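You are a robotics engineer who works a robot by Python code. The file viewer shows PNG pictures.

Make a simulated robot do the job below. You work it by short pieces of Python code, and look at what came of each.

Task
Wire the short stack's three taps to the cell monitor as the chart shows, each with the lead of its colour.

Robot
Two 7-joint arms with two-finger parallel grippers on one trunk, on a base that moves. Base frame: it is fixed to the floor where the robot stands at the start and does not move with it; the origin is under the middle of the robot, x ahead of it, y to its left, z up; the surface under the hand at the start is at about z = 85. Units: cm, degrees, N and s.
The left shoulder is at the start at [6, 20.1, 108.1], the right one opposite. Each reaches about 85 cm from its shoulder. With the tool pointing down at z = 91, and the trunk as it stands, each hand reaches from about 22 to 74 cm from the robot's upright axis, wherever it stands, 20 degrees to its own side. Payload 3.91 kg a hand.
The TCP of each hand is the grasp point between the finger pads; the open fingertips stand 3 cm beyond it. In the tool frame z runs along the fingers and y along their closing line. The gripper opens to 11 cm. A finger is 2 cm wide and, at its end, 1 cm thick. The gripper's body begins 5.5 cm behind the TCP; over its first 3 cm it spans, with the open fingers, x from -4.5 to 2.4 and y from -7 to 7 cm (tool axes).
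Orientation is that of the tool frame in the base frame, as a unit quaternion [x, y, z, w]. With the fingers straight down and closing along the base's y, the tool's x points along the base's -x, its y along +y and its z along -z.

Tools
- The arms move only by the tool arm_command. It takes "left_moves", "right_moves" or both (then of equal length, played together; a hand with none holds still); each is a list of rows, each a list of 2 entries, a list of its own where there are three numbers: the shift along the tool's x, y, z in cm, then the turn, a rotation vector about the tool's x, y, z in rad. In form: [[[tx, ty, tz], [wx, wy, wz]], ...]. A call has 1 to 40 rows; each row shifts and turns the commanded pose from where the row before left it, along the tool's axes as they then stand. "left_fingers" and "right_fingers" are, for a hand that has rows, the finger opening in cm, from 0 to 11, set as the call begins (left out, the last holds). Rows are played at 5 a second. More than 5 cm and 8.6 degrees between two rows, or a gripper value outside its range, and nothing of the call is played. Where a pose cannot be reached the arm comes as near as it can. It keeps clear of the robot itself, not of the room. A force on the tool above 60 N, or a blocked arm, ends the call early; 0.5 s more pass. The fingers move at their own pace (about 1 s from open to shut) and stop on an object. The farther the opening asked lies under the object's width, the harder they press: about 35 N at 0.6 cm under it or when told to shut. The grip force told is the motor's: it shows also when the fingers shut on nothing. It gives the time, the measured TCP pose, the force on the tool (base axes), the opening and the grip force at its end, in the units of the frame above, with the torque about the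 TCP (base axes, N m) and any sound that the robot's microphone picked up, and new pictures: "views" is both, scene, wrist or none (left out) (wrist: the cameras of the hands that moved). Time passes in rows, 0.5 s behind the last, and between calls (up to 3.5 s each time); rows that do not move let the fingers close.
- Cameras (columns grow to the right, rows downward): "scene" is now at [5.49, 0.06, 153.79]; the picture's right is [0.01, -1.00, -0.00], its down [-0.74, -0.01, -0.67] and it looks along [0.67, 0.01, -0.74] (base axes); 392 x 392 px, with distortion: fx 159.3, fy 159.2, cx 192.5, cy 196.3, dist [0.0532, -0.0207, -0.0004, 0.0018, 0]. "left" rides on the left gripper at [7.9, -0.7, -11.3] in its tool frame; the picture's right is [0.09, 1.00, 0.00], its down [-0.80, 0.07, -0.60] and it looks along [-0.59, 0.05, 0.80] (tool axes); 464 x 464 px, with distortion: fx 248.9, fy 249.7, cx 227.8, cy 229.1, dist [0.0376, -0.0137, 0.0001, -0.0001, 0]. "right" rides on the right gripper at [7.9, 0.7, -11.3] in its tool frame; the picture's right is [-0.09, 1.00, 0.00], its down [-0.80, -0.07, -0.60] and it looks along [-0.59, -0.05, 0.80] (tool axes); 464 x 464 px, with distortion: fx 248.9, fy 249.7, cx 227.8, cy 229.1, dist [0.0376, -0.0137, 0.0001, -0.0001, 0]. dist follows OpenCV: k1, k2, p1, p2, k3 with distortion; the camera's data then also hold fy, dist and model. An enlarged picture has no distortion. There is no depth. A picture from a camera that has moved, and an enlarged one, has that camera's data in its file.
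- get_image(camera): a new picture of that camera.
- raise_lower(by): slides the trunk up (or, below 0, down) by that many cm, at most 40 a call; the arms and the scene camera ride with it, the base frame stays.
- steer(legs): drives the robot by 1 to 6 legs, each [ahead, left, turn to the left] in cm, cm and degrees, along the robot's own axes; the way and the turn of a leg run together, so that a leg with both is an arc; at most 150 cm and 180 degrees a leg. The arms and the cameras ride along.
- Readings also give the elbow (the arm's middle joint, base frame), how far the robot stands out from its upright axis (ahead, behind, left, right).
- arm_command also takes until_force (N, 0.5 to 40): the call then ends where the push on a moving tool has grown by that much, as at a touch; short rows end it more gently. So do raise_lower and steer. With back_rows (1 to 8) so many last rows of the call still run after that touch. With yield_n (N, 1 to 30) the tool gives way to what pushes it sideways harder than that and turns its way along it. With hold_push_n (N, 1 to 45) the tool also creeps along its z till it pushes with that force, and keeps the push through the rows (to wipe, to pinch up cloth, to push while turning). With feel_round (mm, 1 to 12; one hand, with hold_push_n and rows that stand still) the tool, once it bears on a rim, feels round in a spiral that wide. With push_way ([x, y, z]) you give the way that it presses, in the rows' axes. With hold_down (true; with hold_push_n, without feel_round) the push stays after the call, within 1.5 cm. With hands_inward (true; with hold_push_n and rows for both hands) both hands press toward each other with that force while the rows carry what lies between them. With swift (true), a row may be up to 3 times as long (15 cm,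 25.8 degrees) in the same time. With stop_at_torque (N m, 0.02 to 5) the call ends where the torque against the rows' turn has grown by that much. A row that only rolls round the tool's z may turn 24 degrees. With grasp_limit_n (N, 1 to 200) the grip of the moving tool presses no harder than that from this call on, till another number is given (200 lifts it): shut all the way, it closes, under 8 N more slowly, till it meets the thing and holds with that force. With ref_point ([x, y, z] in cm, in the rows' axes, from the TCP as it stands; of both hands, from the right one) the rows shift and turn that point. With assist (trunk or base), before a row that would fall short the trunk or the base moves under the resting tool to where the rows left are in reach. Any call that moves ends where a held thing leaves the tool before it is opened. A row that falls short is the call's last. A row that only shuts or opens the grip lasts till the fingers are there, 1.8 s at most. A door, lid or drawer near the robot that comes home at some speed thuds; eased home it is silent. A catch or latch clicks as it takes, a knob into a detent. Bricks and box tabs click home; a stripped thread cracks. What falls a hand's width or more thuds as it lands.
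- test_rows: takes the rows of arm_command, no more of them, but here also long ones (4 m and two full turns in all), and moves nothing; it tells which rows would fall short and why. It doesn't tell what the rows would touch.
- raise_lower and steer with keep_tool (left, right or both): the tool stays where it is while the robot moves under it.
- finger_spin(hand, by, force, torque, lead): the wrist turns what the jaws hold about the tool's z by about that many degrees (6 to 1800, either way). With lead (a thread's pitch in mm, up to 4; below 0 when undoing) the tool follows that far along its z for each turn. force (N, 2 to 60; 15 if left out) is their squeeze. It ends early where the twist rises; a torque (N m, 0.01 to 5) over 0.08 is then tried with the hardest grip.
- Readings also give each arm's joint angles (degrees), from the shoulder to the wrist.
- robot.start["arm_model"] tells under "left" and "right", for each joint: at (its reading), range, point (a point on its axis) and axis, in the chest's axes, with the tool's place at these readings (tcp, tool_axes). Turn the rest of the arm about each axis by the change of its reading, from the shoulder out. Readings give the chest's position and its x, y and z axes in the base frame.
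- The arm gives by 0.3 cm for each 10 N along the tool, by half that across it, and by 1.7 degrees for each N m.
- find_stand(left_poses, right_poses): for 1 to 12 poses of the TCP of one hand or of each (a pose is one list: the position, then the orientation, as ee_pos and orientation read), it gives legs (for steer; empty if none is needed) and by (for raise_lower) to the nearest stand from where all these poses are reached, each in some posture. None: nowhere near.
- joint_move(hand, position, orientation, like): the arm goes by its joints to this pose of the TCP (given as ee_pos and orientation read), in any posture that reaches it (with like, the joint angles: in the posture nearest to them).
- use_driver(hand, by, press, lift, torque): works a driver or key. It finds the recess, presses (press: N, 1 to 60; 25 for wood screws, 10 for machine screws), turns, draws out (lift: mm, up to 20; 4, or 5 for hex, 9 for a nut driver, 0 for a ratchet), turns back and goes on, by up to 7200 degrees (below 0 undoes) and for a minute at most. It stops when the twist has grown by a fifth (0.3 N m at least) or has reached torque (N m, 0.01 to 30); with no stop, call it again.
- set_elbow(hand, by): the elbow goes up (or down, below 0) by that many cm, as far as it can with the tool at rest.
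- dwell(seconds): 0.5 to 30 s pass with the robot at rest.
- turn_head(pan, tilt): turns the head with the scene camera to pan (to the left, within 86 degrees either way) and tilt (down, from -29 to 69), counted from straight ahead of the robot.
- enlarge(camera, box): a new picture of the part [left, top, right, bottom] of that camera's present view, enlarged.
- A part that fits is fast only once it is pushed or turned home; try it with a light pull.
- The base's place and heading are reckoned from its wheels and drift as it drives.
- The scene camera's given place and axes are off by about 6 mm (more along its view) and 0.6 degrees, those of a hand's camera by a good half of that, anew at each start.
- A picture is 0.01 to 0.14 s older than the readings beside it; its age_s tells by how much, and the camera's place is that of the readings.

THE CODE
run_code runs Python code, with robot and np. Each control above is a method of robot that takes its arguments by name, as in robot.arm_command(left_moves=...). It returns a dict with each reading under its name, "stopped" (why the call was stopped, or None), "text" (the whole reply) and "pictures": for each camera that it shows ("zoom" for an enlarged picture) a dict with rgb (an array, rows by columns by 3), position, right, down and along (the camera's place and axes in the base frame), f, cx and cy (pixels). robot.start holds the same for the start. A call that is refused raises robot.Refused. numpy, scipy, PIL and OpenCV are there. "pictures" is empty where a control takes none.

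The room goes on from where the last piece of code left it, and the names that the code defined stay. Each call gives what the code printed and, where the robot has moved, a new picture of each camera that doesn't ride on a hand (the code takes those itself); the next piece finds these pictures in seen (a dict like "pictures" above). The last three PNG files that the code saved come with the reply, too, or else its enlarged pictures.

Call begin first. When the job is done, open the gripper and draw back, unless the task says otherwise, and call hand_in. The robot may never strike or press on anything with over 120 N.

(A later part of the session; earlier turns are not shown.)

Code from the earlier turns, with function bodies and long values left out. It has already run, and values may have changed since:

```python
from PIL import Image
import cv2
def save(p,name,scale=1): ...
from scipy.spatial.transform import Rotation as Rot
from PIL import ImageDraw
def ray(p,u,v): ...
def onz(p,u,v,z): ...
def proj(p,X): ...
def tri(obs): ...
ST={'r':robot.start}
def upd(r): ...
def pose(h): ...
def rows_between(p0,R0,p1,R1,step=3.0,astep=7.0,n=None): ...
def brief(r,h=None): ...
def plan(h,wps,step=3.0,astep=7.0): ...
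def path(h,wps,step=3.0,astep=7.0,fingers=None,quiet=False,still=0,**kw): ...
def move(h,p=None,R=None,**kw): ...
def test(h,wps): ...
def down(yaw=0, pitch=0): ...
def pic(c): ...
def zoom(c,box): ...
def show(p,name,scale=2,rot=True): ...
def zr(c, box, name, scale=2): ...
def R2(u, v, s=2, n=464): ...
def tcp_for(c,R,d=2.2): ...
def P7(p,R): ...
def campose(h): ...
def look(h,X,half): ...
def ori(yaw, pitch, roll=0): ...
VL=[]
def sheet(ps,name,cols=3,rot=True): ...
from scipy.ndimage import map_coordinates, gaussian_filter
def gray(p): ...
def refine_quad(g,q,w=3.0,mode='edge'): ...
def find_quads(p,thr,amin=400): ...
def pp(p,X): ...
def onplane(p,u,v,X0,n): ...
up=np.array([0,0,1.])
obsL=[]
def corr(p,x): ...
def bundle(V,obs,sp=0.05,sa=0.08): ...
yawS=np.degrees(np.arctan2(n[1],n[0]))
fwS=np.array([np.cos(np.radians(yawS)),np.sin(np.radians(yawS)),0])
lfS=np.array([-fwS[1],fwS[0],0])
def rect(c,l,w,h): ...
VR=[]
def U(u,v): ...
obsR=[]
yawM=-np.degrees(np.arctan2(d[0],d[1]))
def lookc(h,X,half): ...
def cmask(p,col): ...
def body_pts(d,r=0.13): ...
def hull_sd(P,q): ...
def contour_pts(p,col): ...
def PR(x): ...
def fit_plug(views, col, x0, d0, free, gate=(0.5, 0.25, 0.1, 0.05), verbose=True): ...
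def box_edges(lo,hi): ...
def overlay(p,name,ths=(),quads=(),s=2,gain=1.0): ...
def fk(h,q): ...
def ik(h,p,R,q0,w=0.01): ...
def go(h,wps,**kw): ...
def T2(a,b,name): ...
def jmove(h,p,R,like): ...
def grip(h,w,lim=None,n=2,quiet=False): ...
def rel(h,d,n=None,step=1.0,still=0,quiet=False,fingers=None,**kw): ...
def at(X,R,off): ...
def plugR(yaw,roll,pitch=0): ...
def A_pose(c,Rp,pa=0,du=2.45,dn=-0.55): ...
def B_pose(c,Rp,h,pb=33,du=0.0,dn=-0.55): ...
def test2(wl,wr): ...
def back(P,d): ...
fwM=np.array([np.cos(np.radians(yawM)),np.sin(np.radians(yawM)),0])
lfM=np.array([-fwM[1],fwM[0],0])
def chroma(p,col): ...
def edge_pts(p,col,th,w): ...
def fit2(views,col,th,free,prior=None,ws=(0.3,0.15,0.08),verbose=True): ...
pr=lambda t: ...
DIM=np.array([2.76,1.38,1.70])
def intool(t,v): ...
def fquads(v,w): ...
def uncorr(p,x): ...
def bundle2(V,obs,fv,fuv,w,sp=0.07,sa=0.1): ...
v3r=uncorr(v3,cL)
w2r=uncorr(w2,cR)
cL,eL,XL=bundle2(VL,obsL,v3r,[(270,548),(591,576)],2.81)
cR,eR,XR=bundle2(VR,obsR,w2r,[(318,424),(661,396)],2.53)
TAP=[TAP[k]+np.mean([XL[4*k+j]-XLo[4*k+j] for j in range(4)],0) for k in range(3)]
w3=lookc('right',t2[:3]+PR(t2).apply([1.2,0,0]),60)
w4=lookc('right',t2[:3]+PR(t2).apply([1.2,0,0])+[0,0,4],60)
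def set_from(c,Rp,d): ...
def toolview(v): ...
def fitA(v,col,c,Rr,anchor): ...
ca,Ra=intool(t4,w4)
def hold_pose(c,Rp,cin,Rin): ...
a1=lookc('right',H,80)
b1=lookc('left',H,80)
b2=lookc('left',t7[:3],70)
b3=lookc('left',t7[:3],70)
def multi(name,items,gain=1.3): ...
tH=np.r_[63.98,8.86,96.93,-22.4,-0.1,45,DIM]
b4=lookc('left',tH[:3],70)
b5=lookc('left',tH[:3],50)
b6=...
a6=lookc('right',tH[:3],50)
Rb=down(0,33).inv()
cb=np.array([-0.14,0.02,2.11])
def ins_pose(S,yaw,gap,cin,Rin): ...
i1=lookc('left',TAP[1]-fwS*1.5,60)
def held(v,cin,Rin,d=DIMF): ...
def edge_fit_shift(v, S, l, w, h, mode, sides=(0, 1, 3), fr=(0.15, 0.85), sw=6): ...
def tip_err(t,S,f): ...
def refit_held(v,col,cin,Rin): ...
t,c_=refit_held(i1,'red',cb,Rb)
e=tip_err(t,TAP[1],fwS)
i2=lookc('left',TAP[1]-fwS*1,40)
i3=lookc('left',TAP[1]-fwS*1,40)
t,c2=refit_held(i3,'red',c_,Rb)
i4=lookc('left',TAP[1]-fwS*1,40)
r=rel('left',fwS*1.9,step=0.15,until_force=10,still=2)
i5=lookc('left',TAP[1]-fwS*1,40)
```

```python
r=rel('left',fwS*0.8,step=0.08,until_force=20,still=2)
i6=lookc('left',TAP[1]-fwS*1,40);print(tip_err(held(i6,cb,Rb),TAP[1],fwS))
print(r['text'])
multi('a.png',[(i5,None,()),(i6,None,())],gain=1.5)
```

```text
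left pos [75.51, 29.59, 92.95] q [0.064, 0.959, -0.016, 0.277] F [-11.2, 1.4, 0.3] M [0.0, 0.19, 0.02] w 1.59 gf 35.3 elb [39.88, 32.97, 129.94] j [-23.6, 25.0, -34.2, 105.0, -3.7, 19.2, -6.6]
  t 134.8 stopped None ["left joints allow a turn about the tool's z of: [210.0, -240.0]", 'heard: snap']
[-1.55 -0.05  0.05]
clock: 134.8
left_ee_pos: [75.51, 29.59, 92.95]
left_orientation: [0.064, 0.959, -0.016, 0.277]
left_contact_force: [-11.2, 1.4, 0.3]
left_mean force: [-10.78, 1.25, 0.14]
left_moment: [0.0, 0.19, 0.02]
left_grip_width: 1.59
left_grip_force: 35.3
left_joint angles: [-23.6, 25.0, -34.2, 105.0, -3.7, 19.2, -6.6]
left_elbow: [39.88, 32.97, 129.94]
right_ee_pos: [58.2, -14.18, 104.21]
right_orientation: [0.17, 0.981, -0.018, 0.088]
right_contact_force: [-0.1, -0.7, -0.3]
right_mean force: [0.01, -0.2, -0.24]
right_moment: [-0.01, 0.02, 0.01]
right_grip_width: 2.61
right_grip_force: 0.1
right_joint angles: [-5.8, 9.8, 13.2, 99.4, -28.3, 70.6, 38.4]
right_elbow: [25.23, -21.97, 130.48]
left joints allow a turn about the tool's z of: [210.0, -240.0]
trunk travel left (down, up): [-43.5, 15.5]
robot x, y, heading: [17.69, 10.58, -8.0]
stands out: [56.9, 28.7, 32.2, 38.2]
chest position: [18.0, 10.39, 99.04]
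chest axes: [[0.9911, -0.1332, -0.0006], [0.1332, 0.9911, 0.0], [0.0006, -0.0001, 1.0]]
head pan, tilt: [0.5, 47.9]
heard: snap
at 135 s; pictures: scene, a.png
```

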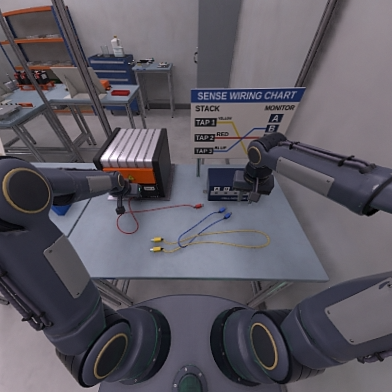

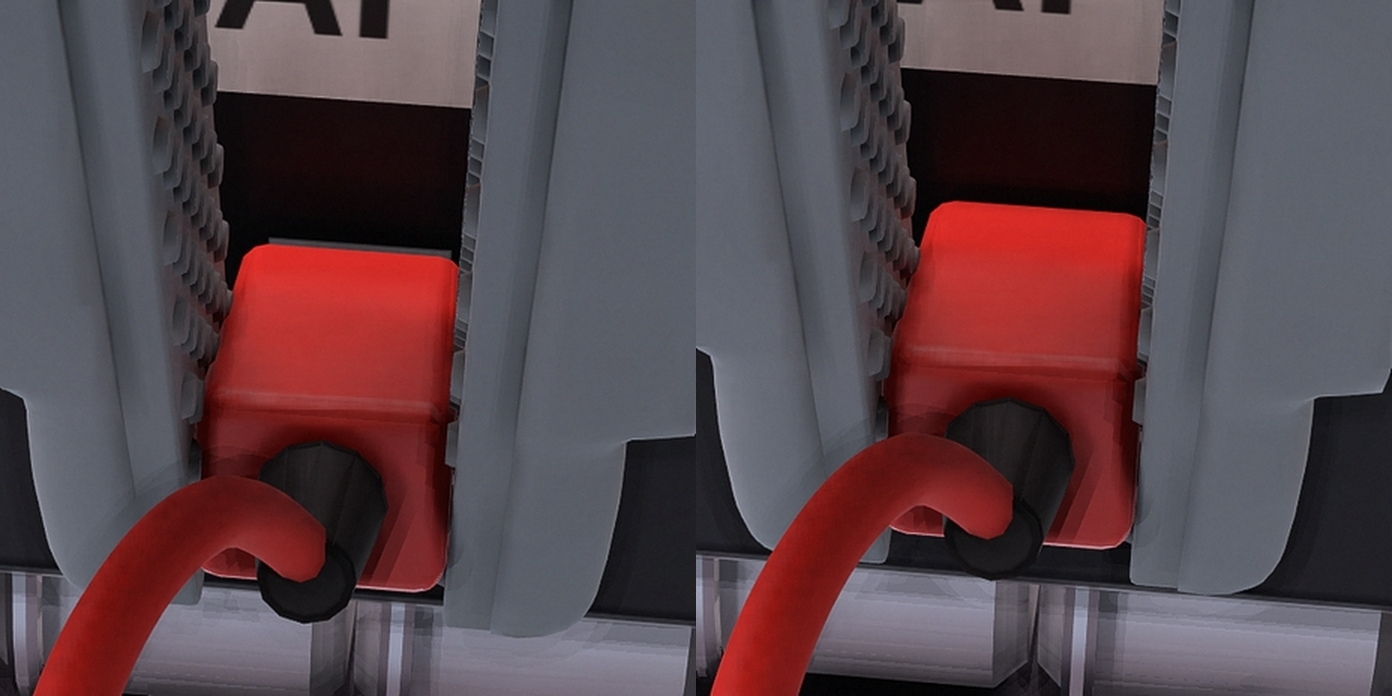

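```python
def Ff(r,h,f): return float(np.array(r.get(h+'_mean force',r[h+'_contact_force']))@f)
def pulltest(h,f,target=2.5):
    tot=0
    for i in range(12):
        F=Ff(ST['r'],h,f)
        if F>target: break
        d=float(np.clip((target+0.5-F)*0.018,0.03,0.2));tot+=d
        r=rel(h,-f*d,still=3,quiet=True);print(round(tot,2),r.get(h+'_mean force'),r[h+'_ee_pos'],[t for t in r['text'].split('\n') if 'heard' in t])
        if tot>0.9: print('NO HOLD?');break
    ok=Ff(ST['r'],h,f)>target
    if ok: rel(h,f*0.08,still=2,quiet=True)
    return ok
ok=pulltest('left',fwS);print(ok)
def release(h,f,w=2.8):
    grip(h,w,n=3,quiet=True);p,R=pose(h)
    return go(h,[(p-R.apply([0,0,3.5]),R),(p-R.apply([0,0,9])-f*2,R)],step=1.2,still=1)
if ok:
    release('left',fwS)
    show(pic('left'),'a.png');show(lookc('left',TAP[1]-fwS*1,45),'b.png')
```

```text
0.2 [-7.95, -0.46, 0.18] [75.51, 29.6, 92.94] []
0.39 [-2.21, 0.58, 0.09] [75.5, 29.59, 92.93] []
0.49 [0.01, -0.3, -0.08] [75.5, 29.6, 92.93] []
0.54 [2.62, -2.5, -0.69] [75.5, 29.6, 92.93] []
True
left pos [68.5, 30.46, 100.53] q [0.065, 0.957, -0.018, 0.284] F [0.3, 0.0, 0.1] M [-0.01, -0.01, -0.03] w 2.81 gf 0.1 elb [30.01, 38.74, 131.62] j [-45.8, 5.5, -47.9, 112.7, -24.3, 31.2, 10.4]
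  t 143.8 stopped None ["left joints allow a turn about the tool's z of: [180.0, -240.0]"]
at 144 s; pictures: scene, a.png, b.png
```

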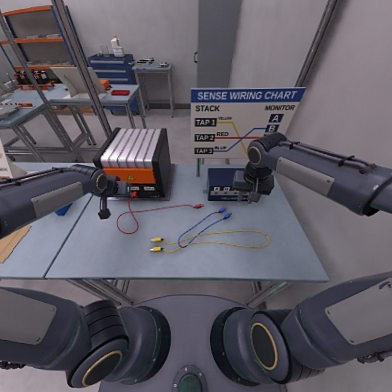

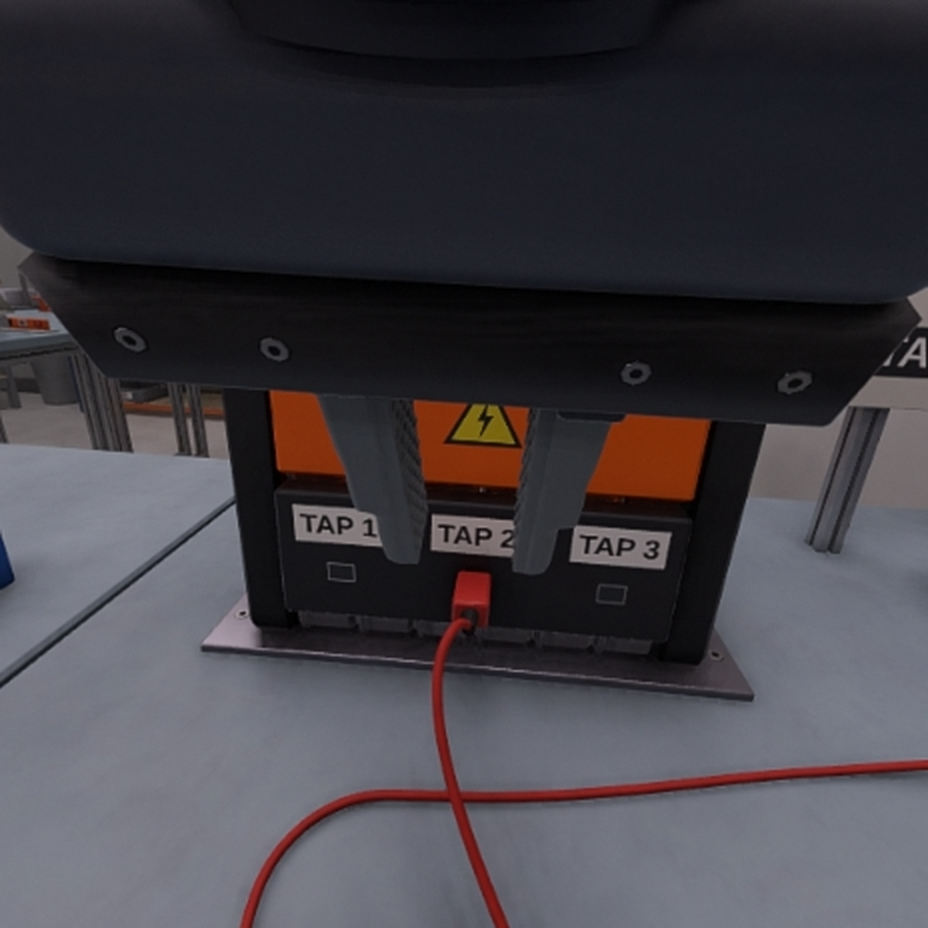

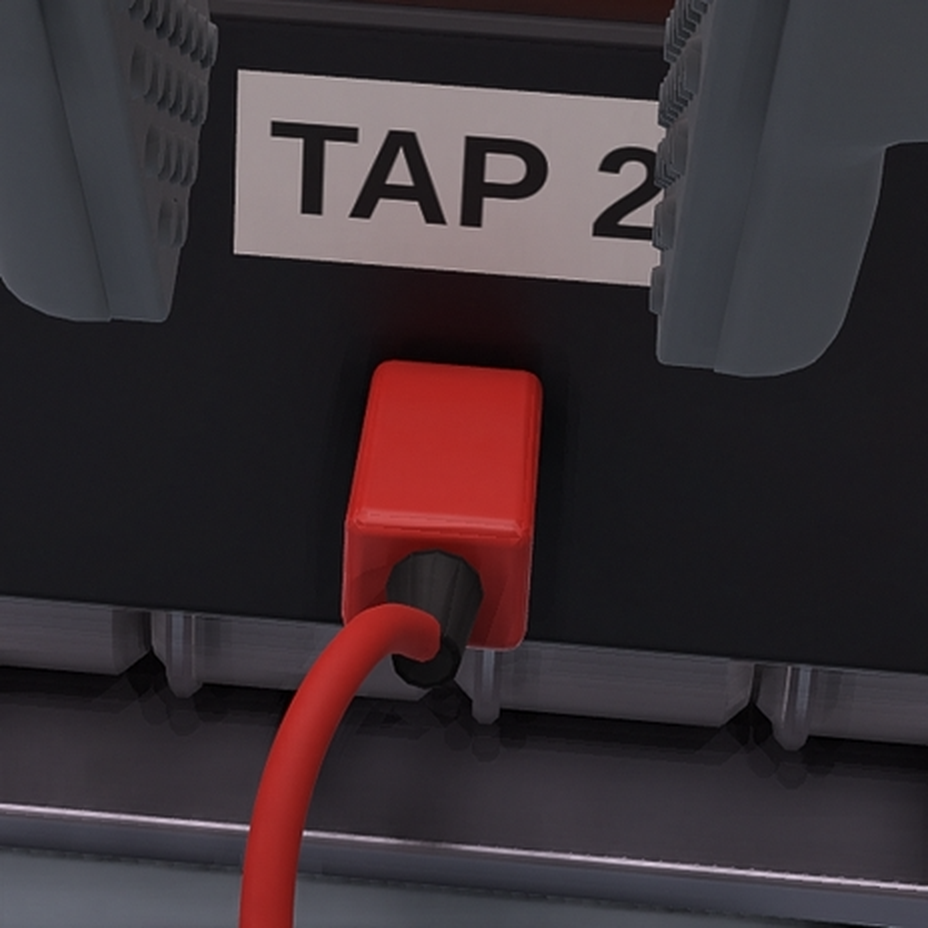

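```python
def Bm(p):
    B=np.stack([p['right'],p['down'],p['along']],1);U_,_,Vt=np.linalg.svd(B);return Rot.from_matrix(U_@Vt)
rawL=VL+[v3r]+[uncorr(x,cL) for x in (b1,b2,b3,b4,b5,i1,i2,i4,i5,i6)]
rawR=VR+[w2r]+[uncorr(x,cR) for x in (w3,w4,a1,a6)]
MOUNT={}
for h,V in (('left',rawL),('right',rawR)):
    P=np.array([toolview(x)['position'] for x in V]);Rs_=Rot.concatenate([x['tcp'][1].inv()*Bm(x) for x in V])
    nom=np.array([7.9,-0.7 if h=='left' else 0.7,-11.3]);m=np.clip(P.mean(0),nom-0.05,nom+0.05)
    MOUNT[h]=(m,Rs_.mean());print(h,P.mean(0),P.std(0),np.degrees((Rs_*Rs_.mean().inv()).magnitude()).mean())
def fuse(v):
    m,Rm=MOUNT[v['hand']];p,R=v['tcp'];R2_=Bm(v)*Rm.inv();Rf=Rot.concatenate([R,R2_]).mean()
    pf=(p+np.array(v['position'])-Rf.apply(m))/2;q=dict(v);q['tcp']=(pf,Rf);q['position']=pf+Rf.apply(m)
    q['right'],q['down'],q['along']=(Rf*Rm).as_matrix().T;return q
XLo=XL
VLf=[fuse(x) for x in VL];VRf=[fuse(x) for x in VR]
cL2,eL,XL=bundle2(VLf,obsL,fuse(v3r),[(270,548),(591,576)],2.81,sp=0.05,sa=0.08)
cR2,eR,XR=bundle2(VRf,obsR,fuse(w2r),[(318,424),(661,396)],2.53,sp=0.05,sa=0.08)
TAP=[TAP[k]+np.mean([XL[4*k+j]-XLo[4*k+j] for j in range(4)],0) for k in range(3)]
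MON=[np.mean([XR[4*k+j] for j in range(4)],0) for k in range(5)]
print(np.array(TAP),np.array(MON))
old=dict(left=cL,right=cR);CAL={'left':cL2,'right':cR2}
def lookc(h,X,half): return corr(fuse(look(h,X,half)),CAL[h])
def redo(v): return corr(fuse(uncorr(v,old[v['hand']])),CAL[v['hand']])
for vv in (b6,i1,i2,i4): print(refit_held(redo(vv),'red',cb,Rb)[1])
print(fit2([redo(a1),redo(b1)],'red',tH,range(6))[:6])
for vv in (w3,w4,a1): 
    x=redo(vv);print(refit_held.__name__,intool(fit2([x],'red',held(x,ca,Ra,DIM),range(3),verbose=False),x)[0])
print('monitor top',tri([(corr(VRf[2],cR2),*U(928+50,153)),(corr(VRf[3],cR2),*U(16,716))]))
```

```text
left [  7.91  -0.78 -11.32] [0.08 0.05 0.08] 0.11826213072231662
right [  7.94   0.72 -11.21] [0.07 0.07 0.07] 0.13295065269492393
cam [-0.03  0.1   0.08] [-0.03 -0.12 -0.15] finger res [-0.02 -0.17]
cam [ 0.11 -0.2   0.08] [0.41 0.19 0.1 ] finger res [-0.16  0.07]
[[78.92 36.17 91.26]
 [77.97 29.21 91.25]
 [77.03 22.25 91.25]] [[ 72.96  -8.31  91.16]
 [ 72.34 -12.81  91.17]
 [ 71.73 -17.3   91.18]
 [ 71.13 -21.8   91.17]
 [ 70.5  -26.28  91.19]]
[-0.19 -0.    2.08]
[-0.19 -0.01  2.08]
[-0.19 -0.01  2.08]
[-0.19 -0.01  2.08]
fit2 [ 63.92   8.87  97.09 -22.71  -0.07  44.61   2.76   1.38   1.7 ] n [142, 88] med 0.0057
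[ 63.92   8.87  97.09 -22.71  -0.07  44.61]
refit_held [2.54 0.02 2.44]
refit_held [2.53 0.02 2.46]
refit_held [2.55 0.04 2.44]
monitor top (array([72.86, -5.61, 96.02]), array([0.04, 0.04]))
at 144 s; pictures: none, as the robot has not moved
```

```python
go('left',[([64,28,104],down(-15,22))],quiet=True)
def G_pose(c,yaw,pb=35,du=0.1,zt=85.78):
    R=down(yaw,pb);X=np.array([c[0],c[1],zt])+plugR(yaw,0).apply([du,0,0]);return (X-R.apply([0,0,3]),R)
PG=G_pose([66.4,-9.7],-59)
r=go('right',[([60,-9,101],down(-45,20)),back(PG,8)],fingers=2.6,still=2)
g1=lookc('right',[65,-10.5,86],70)
def locate(v,col,c,yaw,free=(0,1,3)):
    t=fit_plug([v],col,[c[0],c[1],85.85,yaw,0,0],DIM,list(free),verbose=False);return fit2([v],col,t,list(free))
tb1=locate(g1,'blue',[66.4,-9.7],-59);tb2=locate(g1,'blue',[62.8,-11.9],-59)
overlay(g1,'a.png',[tb1,tb2],gain=1.4)
def topmap(name,xr=(38,82),yr=(-40,46),s=12,z=85.2):
    zz=zoom('scene',[95,130,295,330]);xs=np.arange(xr[1],xr[0],-1/s);ys=np.arange(yr[1],yr[0],-1/s);Y,X=np.meshgrid(ys,xs)
    uv=pp(zz,np.stack([X.ravel(),Y.ravel(),np.full(X.size,z)],1)).astype(np.float32)
    im=Image.fromarray(cv2.remap(zz['rgb'],uv[:,0].reshape(X.shape),uv[:,1].reshape(X.shape),cv2.INTER_CUBIC));D=ImageDraw.Draw(im)
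    for x in range(40,81,10):
        for y in range(-30,41,10): D.text(((yr[1]-y)*s,(xr[1]-x)*s),'%d,%d'%(x,y),fill=(255,255,255));D.ellipse([(yr[1]-y)*s-2,(xr[1]-x)*s-2,(yr[1]-y)*s+2,(xr[1]-x)*s+2],fill=(0,255,0))
    im.save(name)
show(pic('right'),'b.png')
```

```text
right pos [63.39, -4.36, 94.95] q [0.469, 0.83, -0.151, 0.263] F [0.4, -0.5, 0.2] M [0.02, 0.0, 0.02] w 2.61 gf 0.1 elb [37.98, -12.6, 128.37] j [-31.4, 35.8, 5.6, 101.0, -59.7, 70.9, 118.7]
  t 146.8 stopped None ["right joints allow a turn about the tool's z of: [60.0, -300.0]"]
fit2 [ 66.5  -10.23  85.85 -62.74   0.     0.     2.76   1.38   1.7 ] n [95] med 0.0054
fit2 [ 62.98 -11.83  85.85 -59.44   0.     0.     2.76   1.38   1.7 ] n [101] med 0.0111
at 147 s; pictures: scene, a.png, b.png
```

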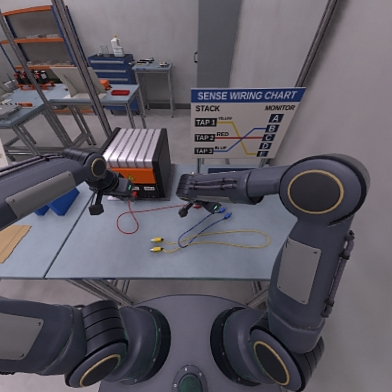

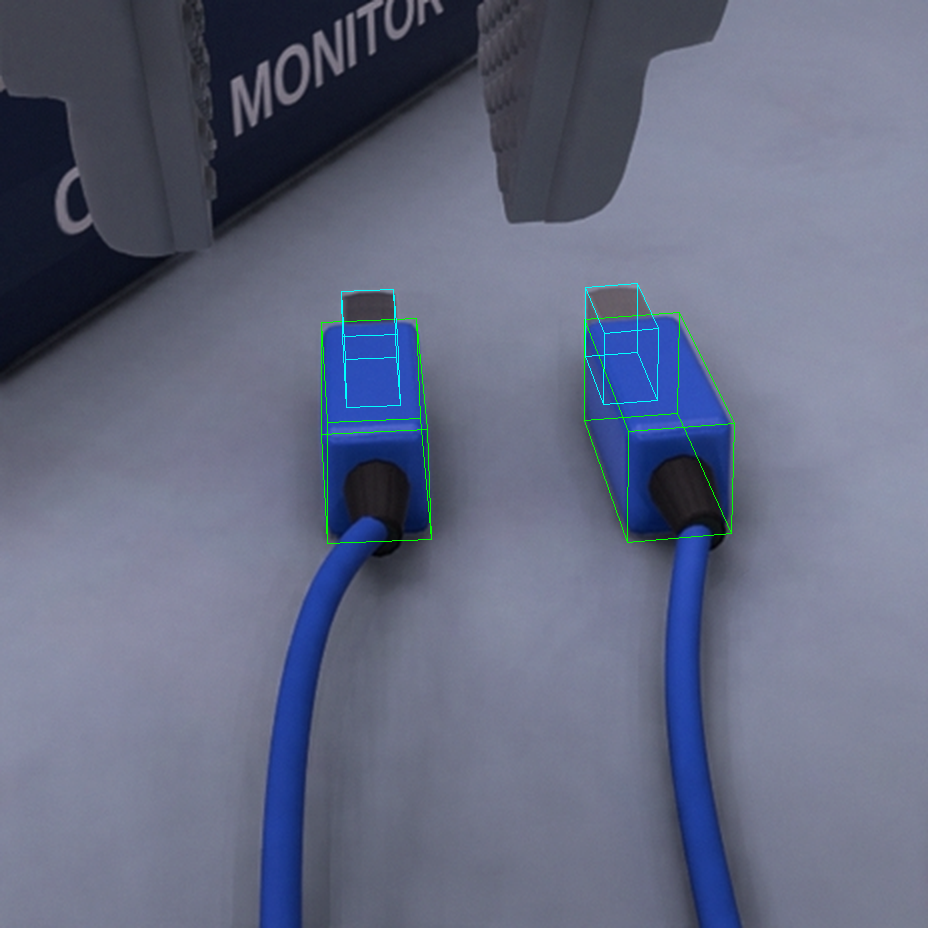

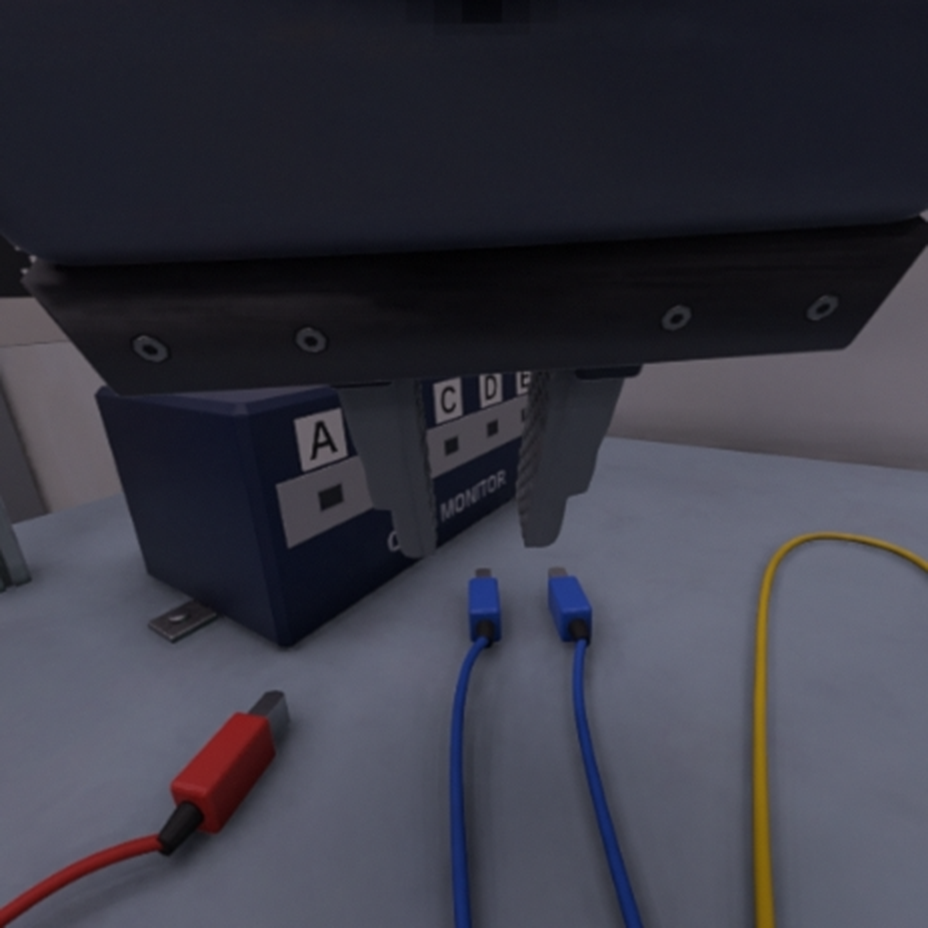

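```python
def premove(h,t,col,c2,yaw2,pb=35,via=None,lift=3.5):
    PG=G_pose(t[:2],t[3],pb)
    go(h,[(PG[0]+[0,0,3]-PG[1].apply([0,0,1]),PG[1])],fingers=2.6,still=2,quiet=True)
    v=lookc(h,t[:3],55);t=locate(v,col,t[:2],t[3]);PG=G_pose(t[:2],t[3],pb)
    go(h,[(PG[0]+[0,0,2],PG[1])],quiet=True)
    r=go(h,[PG],step=0.5,until_force=4,still=1)
    if r['stopped']: return None
    r=grip(h,0,20,n=5);va=lookc(h,t[:3],70)
    if not 1.15<r[h+'_grip_width']<1.5: return va
    P2=G_pose(c2,yaw2,pb)
    go(h,[(PG[0]+[0,0,lift],PG[1]),(P2[0]+[0,0,lift],P2[1]),(P2[0]+[0,0,0.5],P2[1])],step=1.5,astep=5,still=1,quiet=True)
    r=rel(h,[0,0,-0.5],step=0.15,until_force=3)
    grip(h,2.6,n=3,quiet=True);rel(h,[0,0,4],still=2,quiet=True)
    vb=lookc(h,[c2[0],c2[1],86],70);sheet([va,vb],'a.png',2);return vb
vb=premove('right',np.r_[66.4,-9.9,85.85,-60,0,0,DIM],'blue',[59.3,-15],-68)
tb1=locate(vb,'blue',[59.3,-15],-68)
```

```text
fit2 [ 66.39 -10.27  85.85 -62.8    0.     0.     2.76   1.38   1.7 ] n [154] med 0.004
right pos [65.42, -8.84, 88.08] q [0.498, 0.813, -0.158, 0.255] F [-0.7, 0.2, 0.0] M [0.06, -0.02, -0.01] w 2.61 gf 0.1 elb [41.6, -12.42, 126.08] j [-25.7, 42.3, 0.4, 101.7, -64.7, 61.8, 123.9]
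  t 149.8 stopped None ["right joints allow a turn about the tool's z of: [50.0, -300.0]"]
right pos [65.38, -8.75, 88.07] q [0.498, 0.813, -0.157, 0.255] F [0.0, -0.6, 1.6] M [-0.04, 0.02, 0.02] w 1.31 gf 20.9 elb [41.49, -12.11, 125.99] j [-25.8, 42.2, 0.4, 101.9, -64.6, 61.6, 124.0]
  t 151.9 stopped None ["right joints allow a turn about the tool's z of: [50.0, -300.0]"]
right pos [58.72, -13.51, 88.28] q [0.536, 0.79, -0.167, 0.248] F [0.5, -0.1, -0.2] M [0.02, 0.02, -0.04] w 1.3 gf 20.3 elb [37.51, -15.71, 128.58] j [-23.7, 32.7, -1.3, 116.0, -66.7, 59.4, 130.8]
  t 155.8 stopped None ["right joints allow a turn about the tool's z of: [40.0, -310.0]"]
fit2 [ 59.25 -14.78  85.85 -72.14   0.     0.     2.76   1.38   1.7 ] n [134] med 0.0038
at 158 s; pictures: scene, a.png
```

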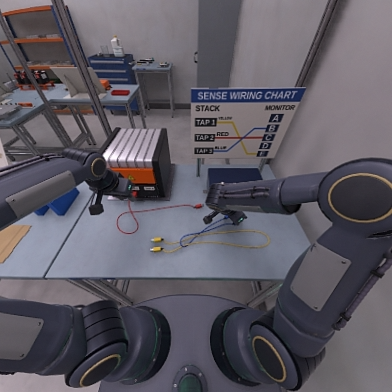

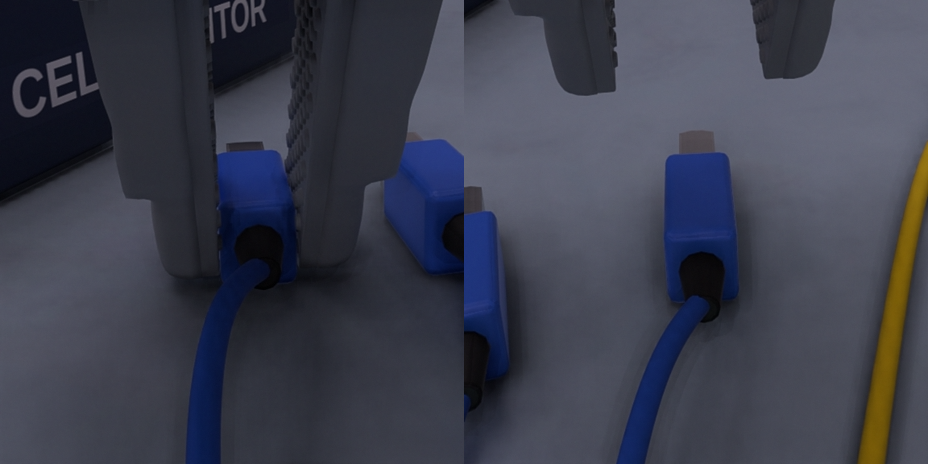

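```python
def pick_tip(h,t,col,du=2.55,w=2.6):
    PA=A_pose(t[:3],PR(t),du=du,dn=-0.5)
    go(h,[(PA[0]+[0,0,4.5],PA[1])],fingers=w,still=2,quiet=True)
    v0=lookc(h,t[:3]+PR(t).apply([0.6,0,0]),60);t=locate(v0,col,t[:2],t[3]);PA=A_pose(t[:3],PR(t),du=du,dn=-0.5)
    go(h,[(PA[0]+[0,0,2.2],PA[1])],quiet=True)
    r=go(h,[PA],step=0.5,still=3,until_force=4,quiet=True)
    v=lookc(h,t[:3]+PR(t).apply([1.2,0,0]),60)
    if r['stopped']: brief(r,h);sheet([v0,v],'a.png',2);return None
    t=fit2([v],col,t,[0,1,3]);t=fit2([v],col,t,[0,1,2,3]);c,Rr=intool(t,v);print('in tool',c,(down(0,0)*Rr).as_euler('ZYX',degrees=True))
    d=np.array([c[0]-du,c[1],0])
    if np.abs(d).max()>0.6: sheet([v0,v],'a.png',2);return None
    if np.abs(d).max()>0.05: rel(h,pose(h)[1].apply(d),still=2,quiet=True)
    r=grip(h,0,30,n=5)
    if not 0.55<r[h+'_grip_width']<0.85: sheet([v0,v,lookc(h,t[:3],60)],'a.png',3);return None
    rel(h,[0,0,3],still=2,quiet=True)
    v2=lookc(h,t[:3]+PR(t).apply([1.2,0,0])+[0,0,3],60);Rn=down(0,0).inv()
    t2=fit2([v2],col,held(v2,np.array([du,0,c[2]]),Rn,DIM),range(3));c2=intool(t2,v2)[0];print('held',c2)
    multi('a.png',[(v,t,()),(v2,t2,())]);return c2,Rn
go('right',[([59.5,-15,96],down(-72,10))],quiet=True)
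res=pick_tip('right',tb1,'blue')
```

```text
fit2 [ 59.28 -14.8   85.85 -72.26   0.     0.     2.76   1.38   1.7 ] n [154] med 0.0017
fit2 [ 59.26 -14.92  85.85 -72.08   0.     0.     2.76   1.38   1.7 ] n [192] med 0.0029
fit2 [ 59.26 -14.9   85.89 -72.15   0.     0.     2.76   1.38   1.7 ] n [192] med 0.0018
in tool [2.56 0.12 2.52] [ 0.04  0.36 -0.01]
right pos [60.02, -17.11, 88.46] q [0.589, 0.808, 0.001, 0.004] F [0.9, -0.6, 1.9] M [0.02, -0.02, 0.0] w 0.65 gf 30.0 elb [34.91, -22.43, 127.53] j [-0.8, 27.0, 2.7, 103.0, -26.8, 53.8, 84.3]
  t 165.5 stopped None ["right joints allow a turn about the tool's z of: [160.0, -280.0]"]
fit2 [ 59.29 -14.75  88.99 -72.17  -0.19   0.2    2.76   1.38   1.7 ] n [191] med 0.0048
held [2.53 0.01 2.59]
at 167 s; pictures: scene, a.png
```

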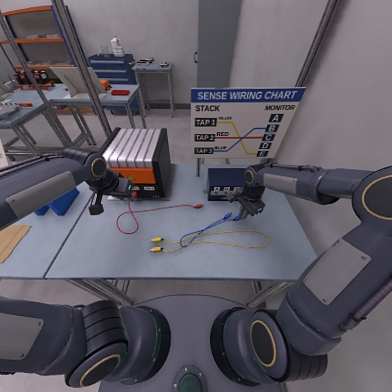

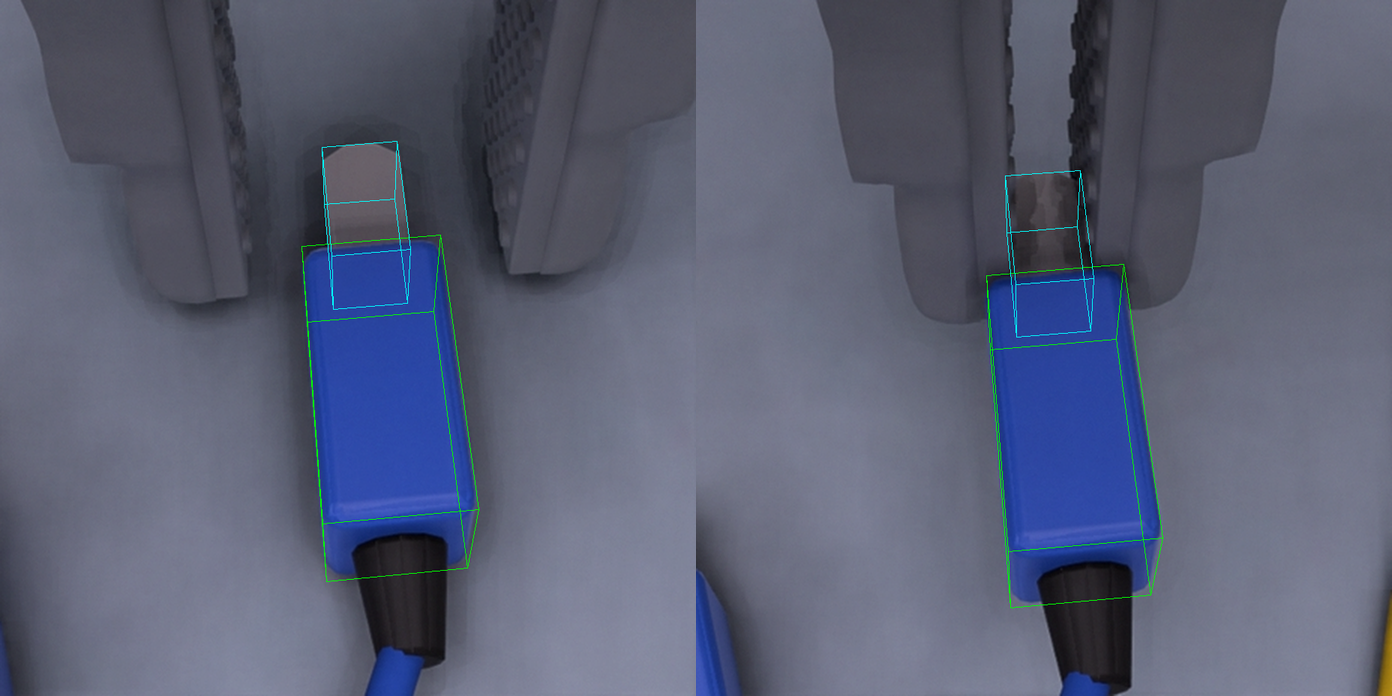

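```python
OT={'left':'right','right':'left'}
def present(A,res,H,Rp,via,col):
    B=OT[A];ca,Ra=res;H=np.array(H,float)
    PA=hold_pose(H,Rp,ca,Ra);PB=B_pose(H,Rp,B,du=0.15,dn=-0.8)
    go(B,[back(PB,12)],fingers=3.4,step=2.5,astep=6,quiet=True)
    r=go(A,[hold_pose(c,R,ca,Ra) for c,R in via]+[PA],step=2,astep=5,still=2)
    r=go(B,[back(PB,4.5)],step=2,still=2)
    a=lookc(A,H,60);b=lookc(B,H,60);tn=held(a,ca,Ra,DIM)
    t=fit_plug([a,b],col,tn[:6],DIM,range(3),gate=(0.3,0.15,0.08),verbose=False);t=fit2([a,b],col,t,range(3),ws=(0.15,0.08));tf=fit2([a,b],col,t,range(6),ws=(0.15,0.08))
    print('nominal',tn[:6]);multi('a.png',[(a,t,()),(b,t,())]);return t,tf
def straddle(B,t,col):
    PB=B_pose(t[:3],PR(t),B,du=0.15,dn=-0.8)
    go(B,[back(PB,2.5)],step=1,astep=4,still=1,quiet=True)
    r=go(B,[PB],step=0.5,still=3,until_force=4)
    b=lookc(B,t[:3],60);a=lookc(OT[B],t[:3],60)
    t9=fit2([b],col,t,range(3),lambda x:(x[:3]-t[:3])*0.5,ws=(0.2,0.1));c=intool(t9,b)[0];print('in tool',c)
    multi('b.png',[(a,t,()),(b,t9,fquads(b,3.42))]);return t9,c,r
tH,tHf=present('right',res,[64,9,97],plugR(-22,45),[([60,-10,93],plugR(-60,5)),([62,0,96],plugR(-40,20))],'blue')
if np.abs(tH[3:6]-tHf[3:6]).max()<3: t9,c9,r=straddle('left',tH,'blue')
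```

```text
right pos [65.79, 6.23, 98.76] q [0.177, 0.906, 0.377, 0.075] F [0.1, 0.0, 0.1] M [0.0, 0.0, -0.03] w 0.65 gf 29.5 elb [37.18, -25.5, 124.53] j [10.0, 32.9, 38.5, 100.5, -2.6, 33.6, 34.8]
  t 172.6 stopped None ["right joints allow a turn about the tool's z of: [170.0, -250.0]"]
left pos [61.65, 14.06, 100.86] q [0.06, 0.89, -0.411, 0.188] F [0.1, -0.6, -0.5] M [-0.01, 0.02, -0.04] w 3.39 gf 0.0 elb [31.44, 35.39, 132.13] j [-53.8, 11.8, -57.0, 120.4, 60.5, 44.6, -47.4]
  t 174.0 stopped None ["left joints allow a turn about the tool's z of: [130.0, -230.0]"]
fit2 [ 64.27   8.91  96.83 -22.3   -0.14  45.19   2.76   1.38   1.7 ] n [188, 121] med 0.0115
fit2 [ 64.27   8.91  96.83 -21.9   -0.11  45.6    2.76   1.38   1.7 ] n [189, 122] med 0.0107
nominal [ 64.2    8.84  96.91 -22.3   -0.14  45.19]
left pos [63.26, 10.57, 98.21] q [0.066, 0.889, -0.412, 0.187] F [0.2, -0.6, 0.2] M [-0.03, 0.02, 0.01] w 3.39 gf 0.0 elb [35.04, 29.86, 131.47] j [-49.1, 22.2, -51.5, 119.1, 74.0, 45.4, -57.0]
  t 176.8 stopped None ["left joints allow a turn about the tool's z of: [120.0, -230.0]"]
fit2 [ 64.3    8.77  96.91 -22.3   -0.14  45.19   2.76   1.38   1.7 ] n [151] med 0.0054
in tool [-0.28  0.04  2.37]
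at 177 s; pictures: scene, a.png, b.png
```

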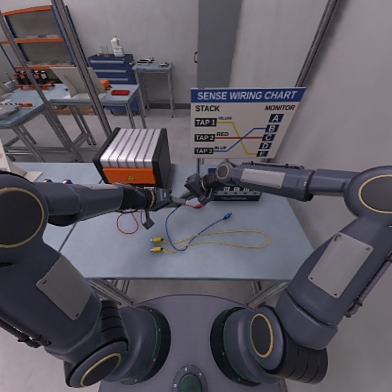

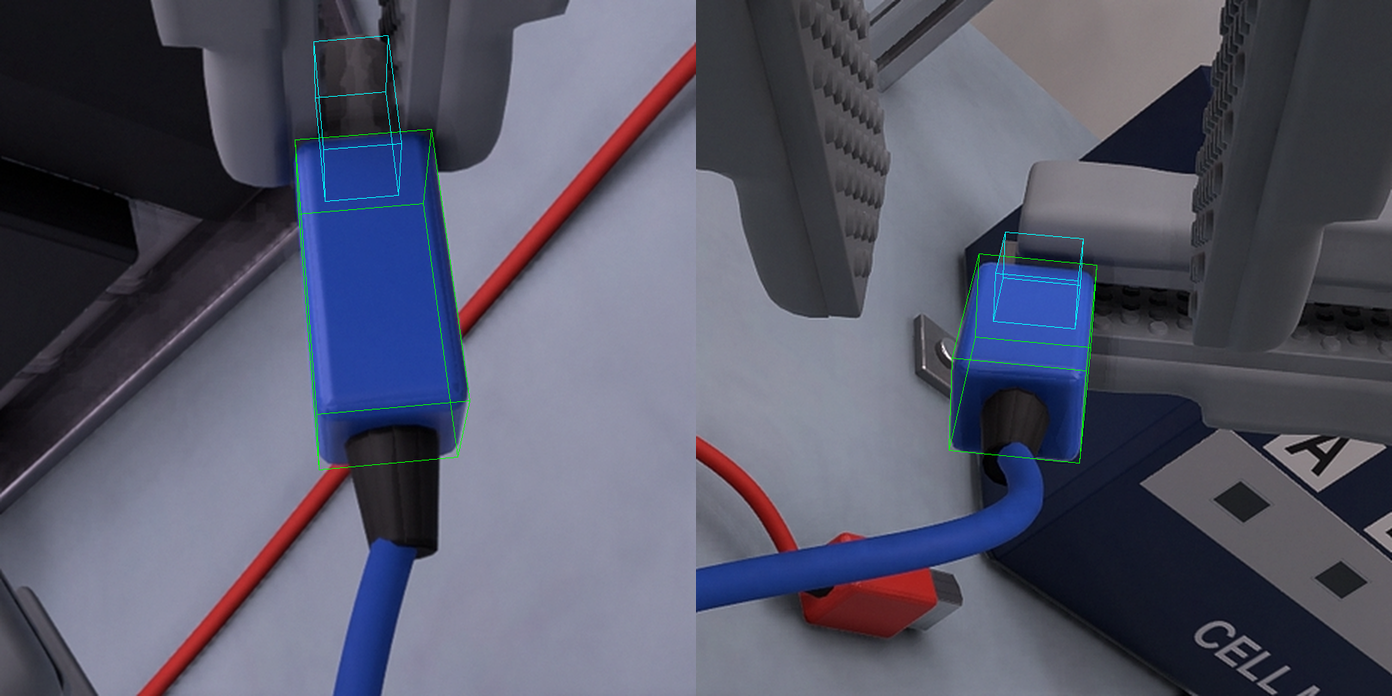

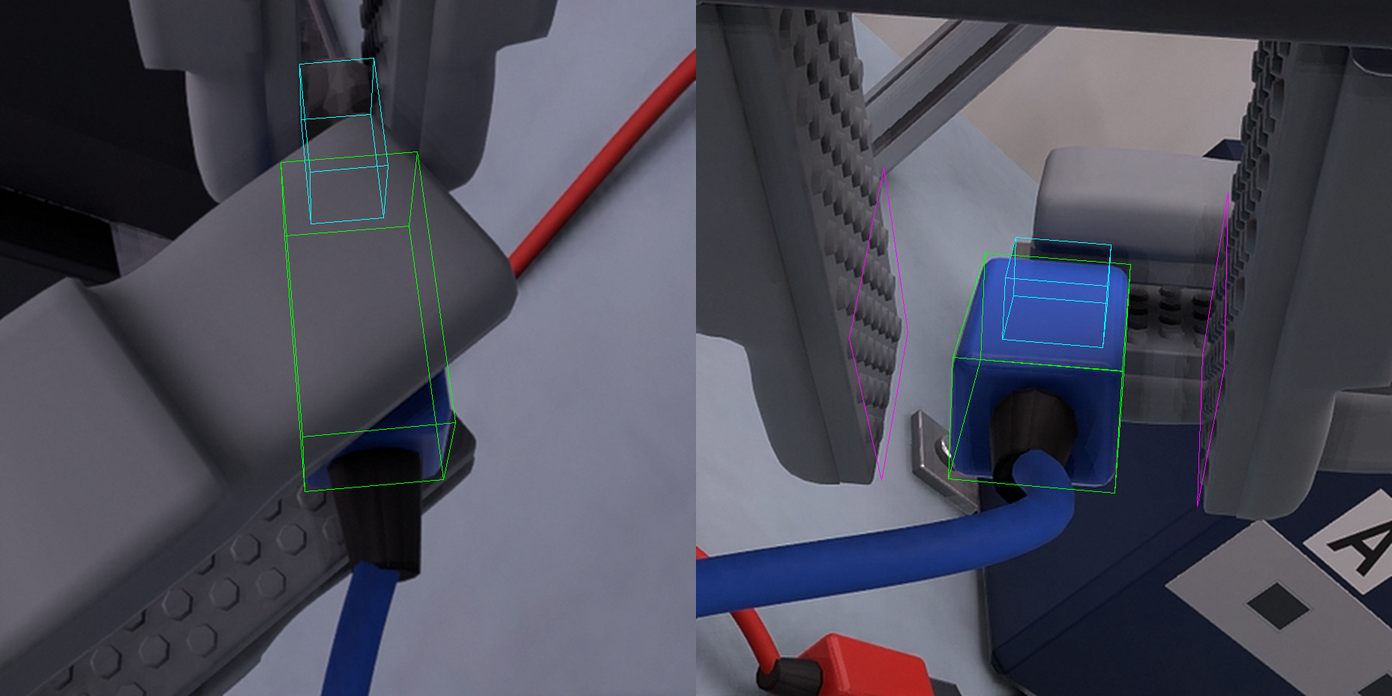

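```python
def takeover(B,t,col):
    A=OT[B];r=grip(B,0,35,n=5);print('other',r[A+'_contact_force'])
    if not 1.4<r[B+'_grip_width']<1.8: raise RuntimeError('width')
    grip(A,2.6,n=3,quiet=True);p,R=pose(A);u=PR(t).apply([1,0,0])
    go(A,[(p+u*0.5-R.apply([0,0,3]),R),(p+u*0.5-R.apply([0,0,10]),R)],step=1.5,still=1,quiet=True)
    b=lookc(B,t[:3],50);t1=fit2([b],col,t,range(3),lambda x:(x[:3]-t[:3])*0.3,ws=(0.15,0.08));c,Rr=intool(t1,b)
    Rr=Rr*Rot.from_euler('x',-90 if B=='left' else 90,degrees=True);print('held',c,(down(0,33)*Rr).as_euler('ZYX',degrees=True))
    overlay(b,'b.png',[t1],gain=1.3);return c,Rr
def sock(h):
    return (fwS,lfS,yawS,1.364,0.98,'line') if h=='left' else (fwM,lfM,yawM,1.30,0.90,'dark')
def measure(h,S,col,cb,Rb,near=False,name='a.png'):
    f,l,yaw,w,hh,mode=sock(h)
    v=lookc(h,S-f*1.2,45);t,c=refit_held(v,col,cb,Rb)
    sh=edge_fit_shift(v,S,l,w,hh,mode,fr=(0.03,0.22) if near else (0.1,0.6),sw=11)
    e=tip_err(t,S,f);print('held',c,'socket shift',sh,'tip err',e,'ang',t[3:6]-[yaw,0,0])
    e2=e+[0,(sh[1]+sh[3])/2,sh[0]];print(' -> err',e2)
    S2=S+l*(sh[1]+sh[3])/2+up*sh[0];overlay(v,name,[t],[rect(S2,l,w,hh)],gain=1.5);return e2,c,sh
cb,Rb=takeover('left',t9,'blue');Rb=down(0,33).inv()
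go('right',[([58,-14,104],down(-20,10))],quiet=True)
r=go('left',[hold_pose([66,18,95],plugR(-12,-15),cb,Rb),ins_pose(TAP[2],yawS,5,cb,Rb),ins_pose(TAP[2],yawS,2,cb,Rb)],step=2,astep=5,still=3)
e,cb,sh=measure('left',TAP[2],'blue',cb,Rb)
```

```text
left pos [63.26, 10.58, 98.23] q [0.065, 0.89, -0.411, 0.186] F [-0.4, 0.1, 0.0] M [0.05, 0.03, 0.08] w 1.58 gf 34.7 elb [35.04, 29.86, 131.47] j [-49.2, 22.2, -51.6, 119.0, 73.8, 45.4, -56.8]
  t 178.4 stopped None ["left joints allow a turn about the tool's z of: [120.0, -230.0]"]
other [0.0, -0.3, 0.0]
fit2 [ 64.4    8.63  96.91 -22.3   -0.14  45.19   2.76   1.38   1.7 ] n [176] med 0.0224
held [-0.36  0.02  2.51] [ 0.08 -0.1   0.2 ]
left pos [70.71, 23.03, 93.03] q [0.063, 0.957, -0.019, 0.282] F [0.1, 0.1, 0.6] M [0.03, -0.02, 0.0] w 1.58 gf 34.8 elb [36.26, 21.16, 130.66] j [-58.9, 36.9, -68.2, 114.3, 44.5, 19.9, -38.1]
  t 187.0 stopped None ["left joints allow a turn about the tool's z of: [220.0, -230.0]"]
held [-0.37  0.02  2.5 ] socket shift {0: -0.035, 1: 0.013, 3: 0.025} tip err [1.96 0.07 0.15] ang [ 0.21  0.13 -0.09]
 -> err [1.96 0.08 0.12]
at 187 s; pictures: scene, b.png, a.png
```

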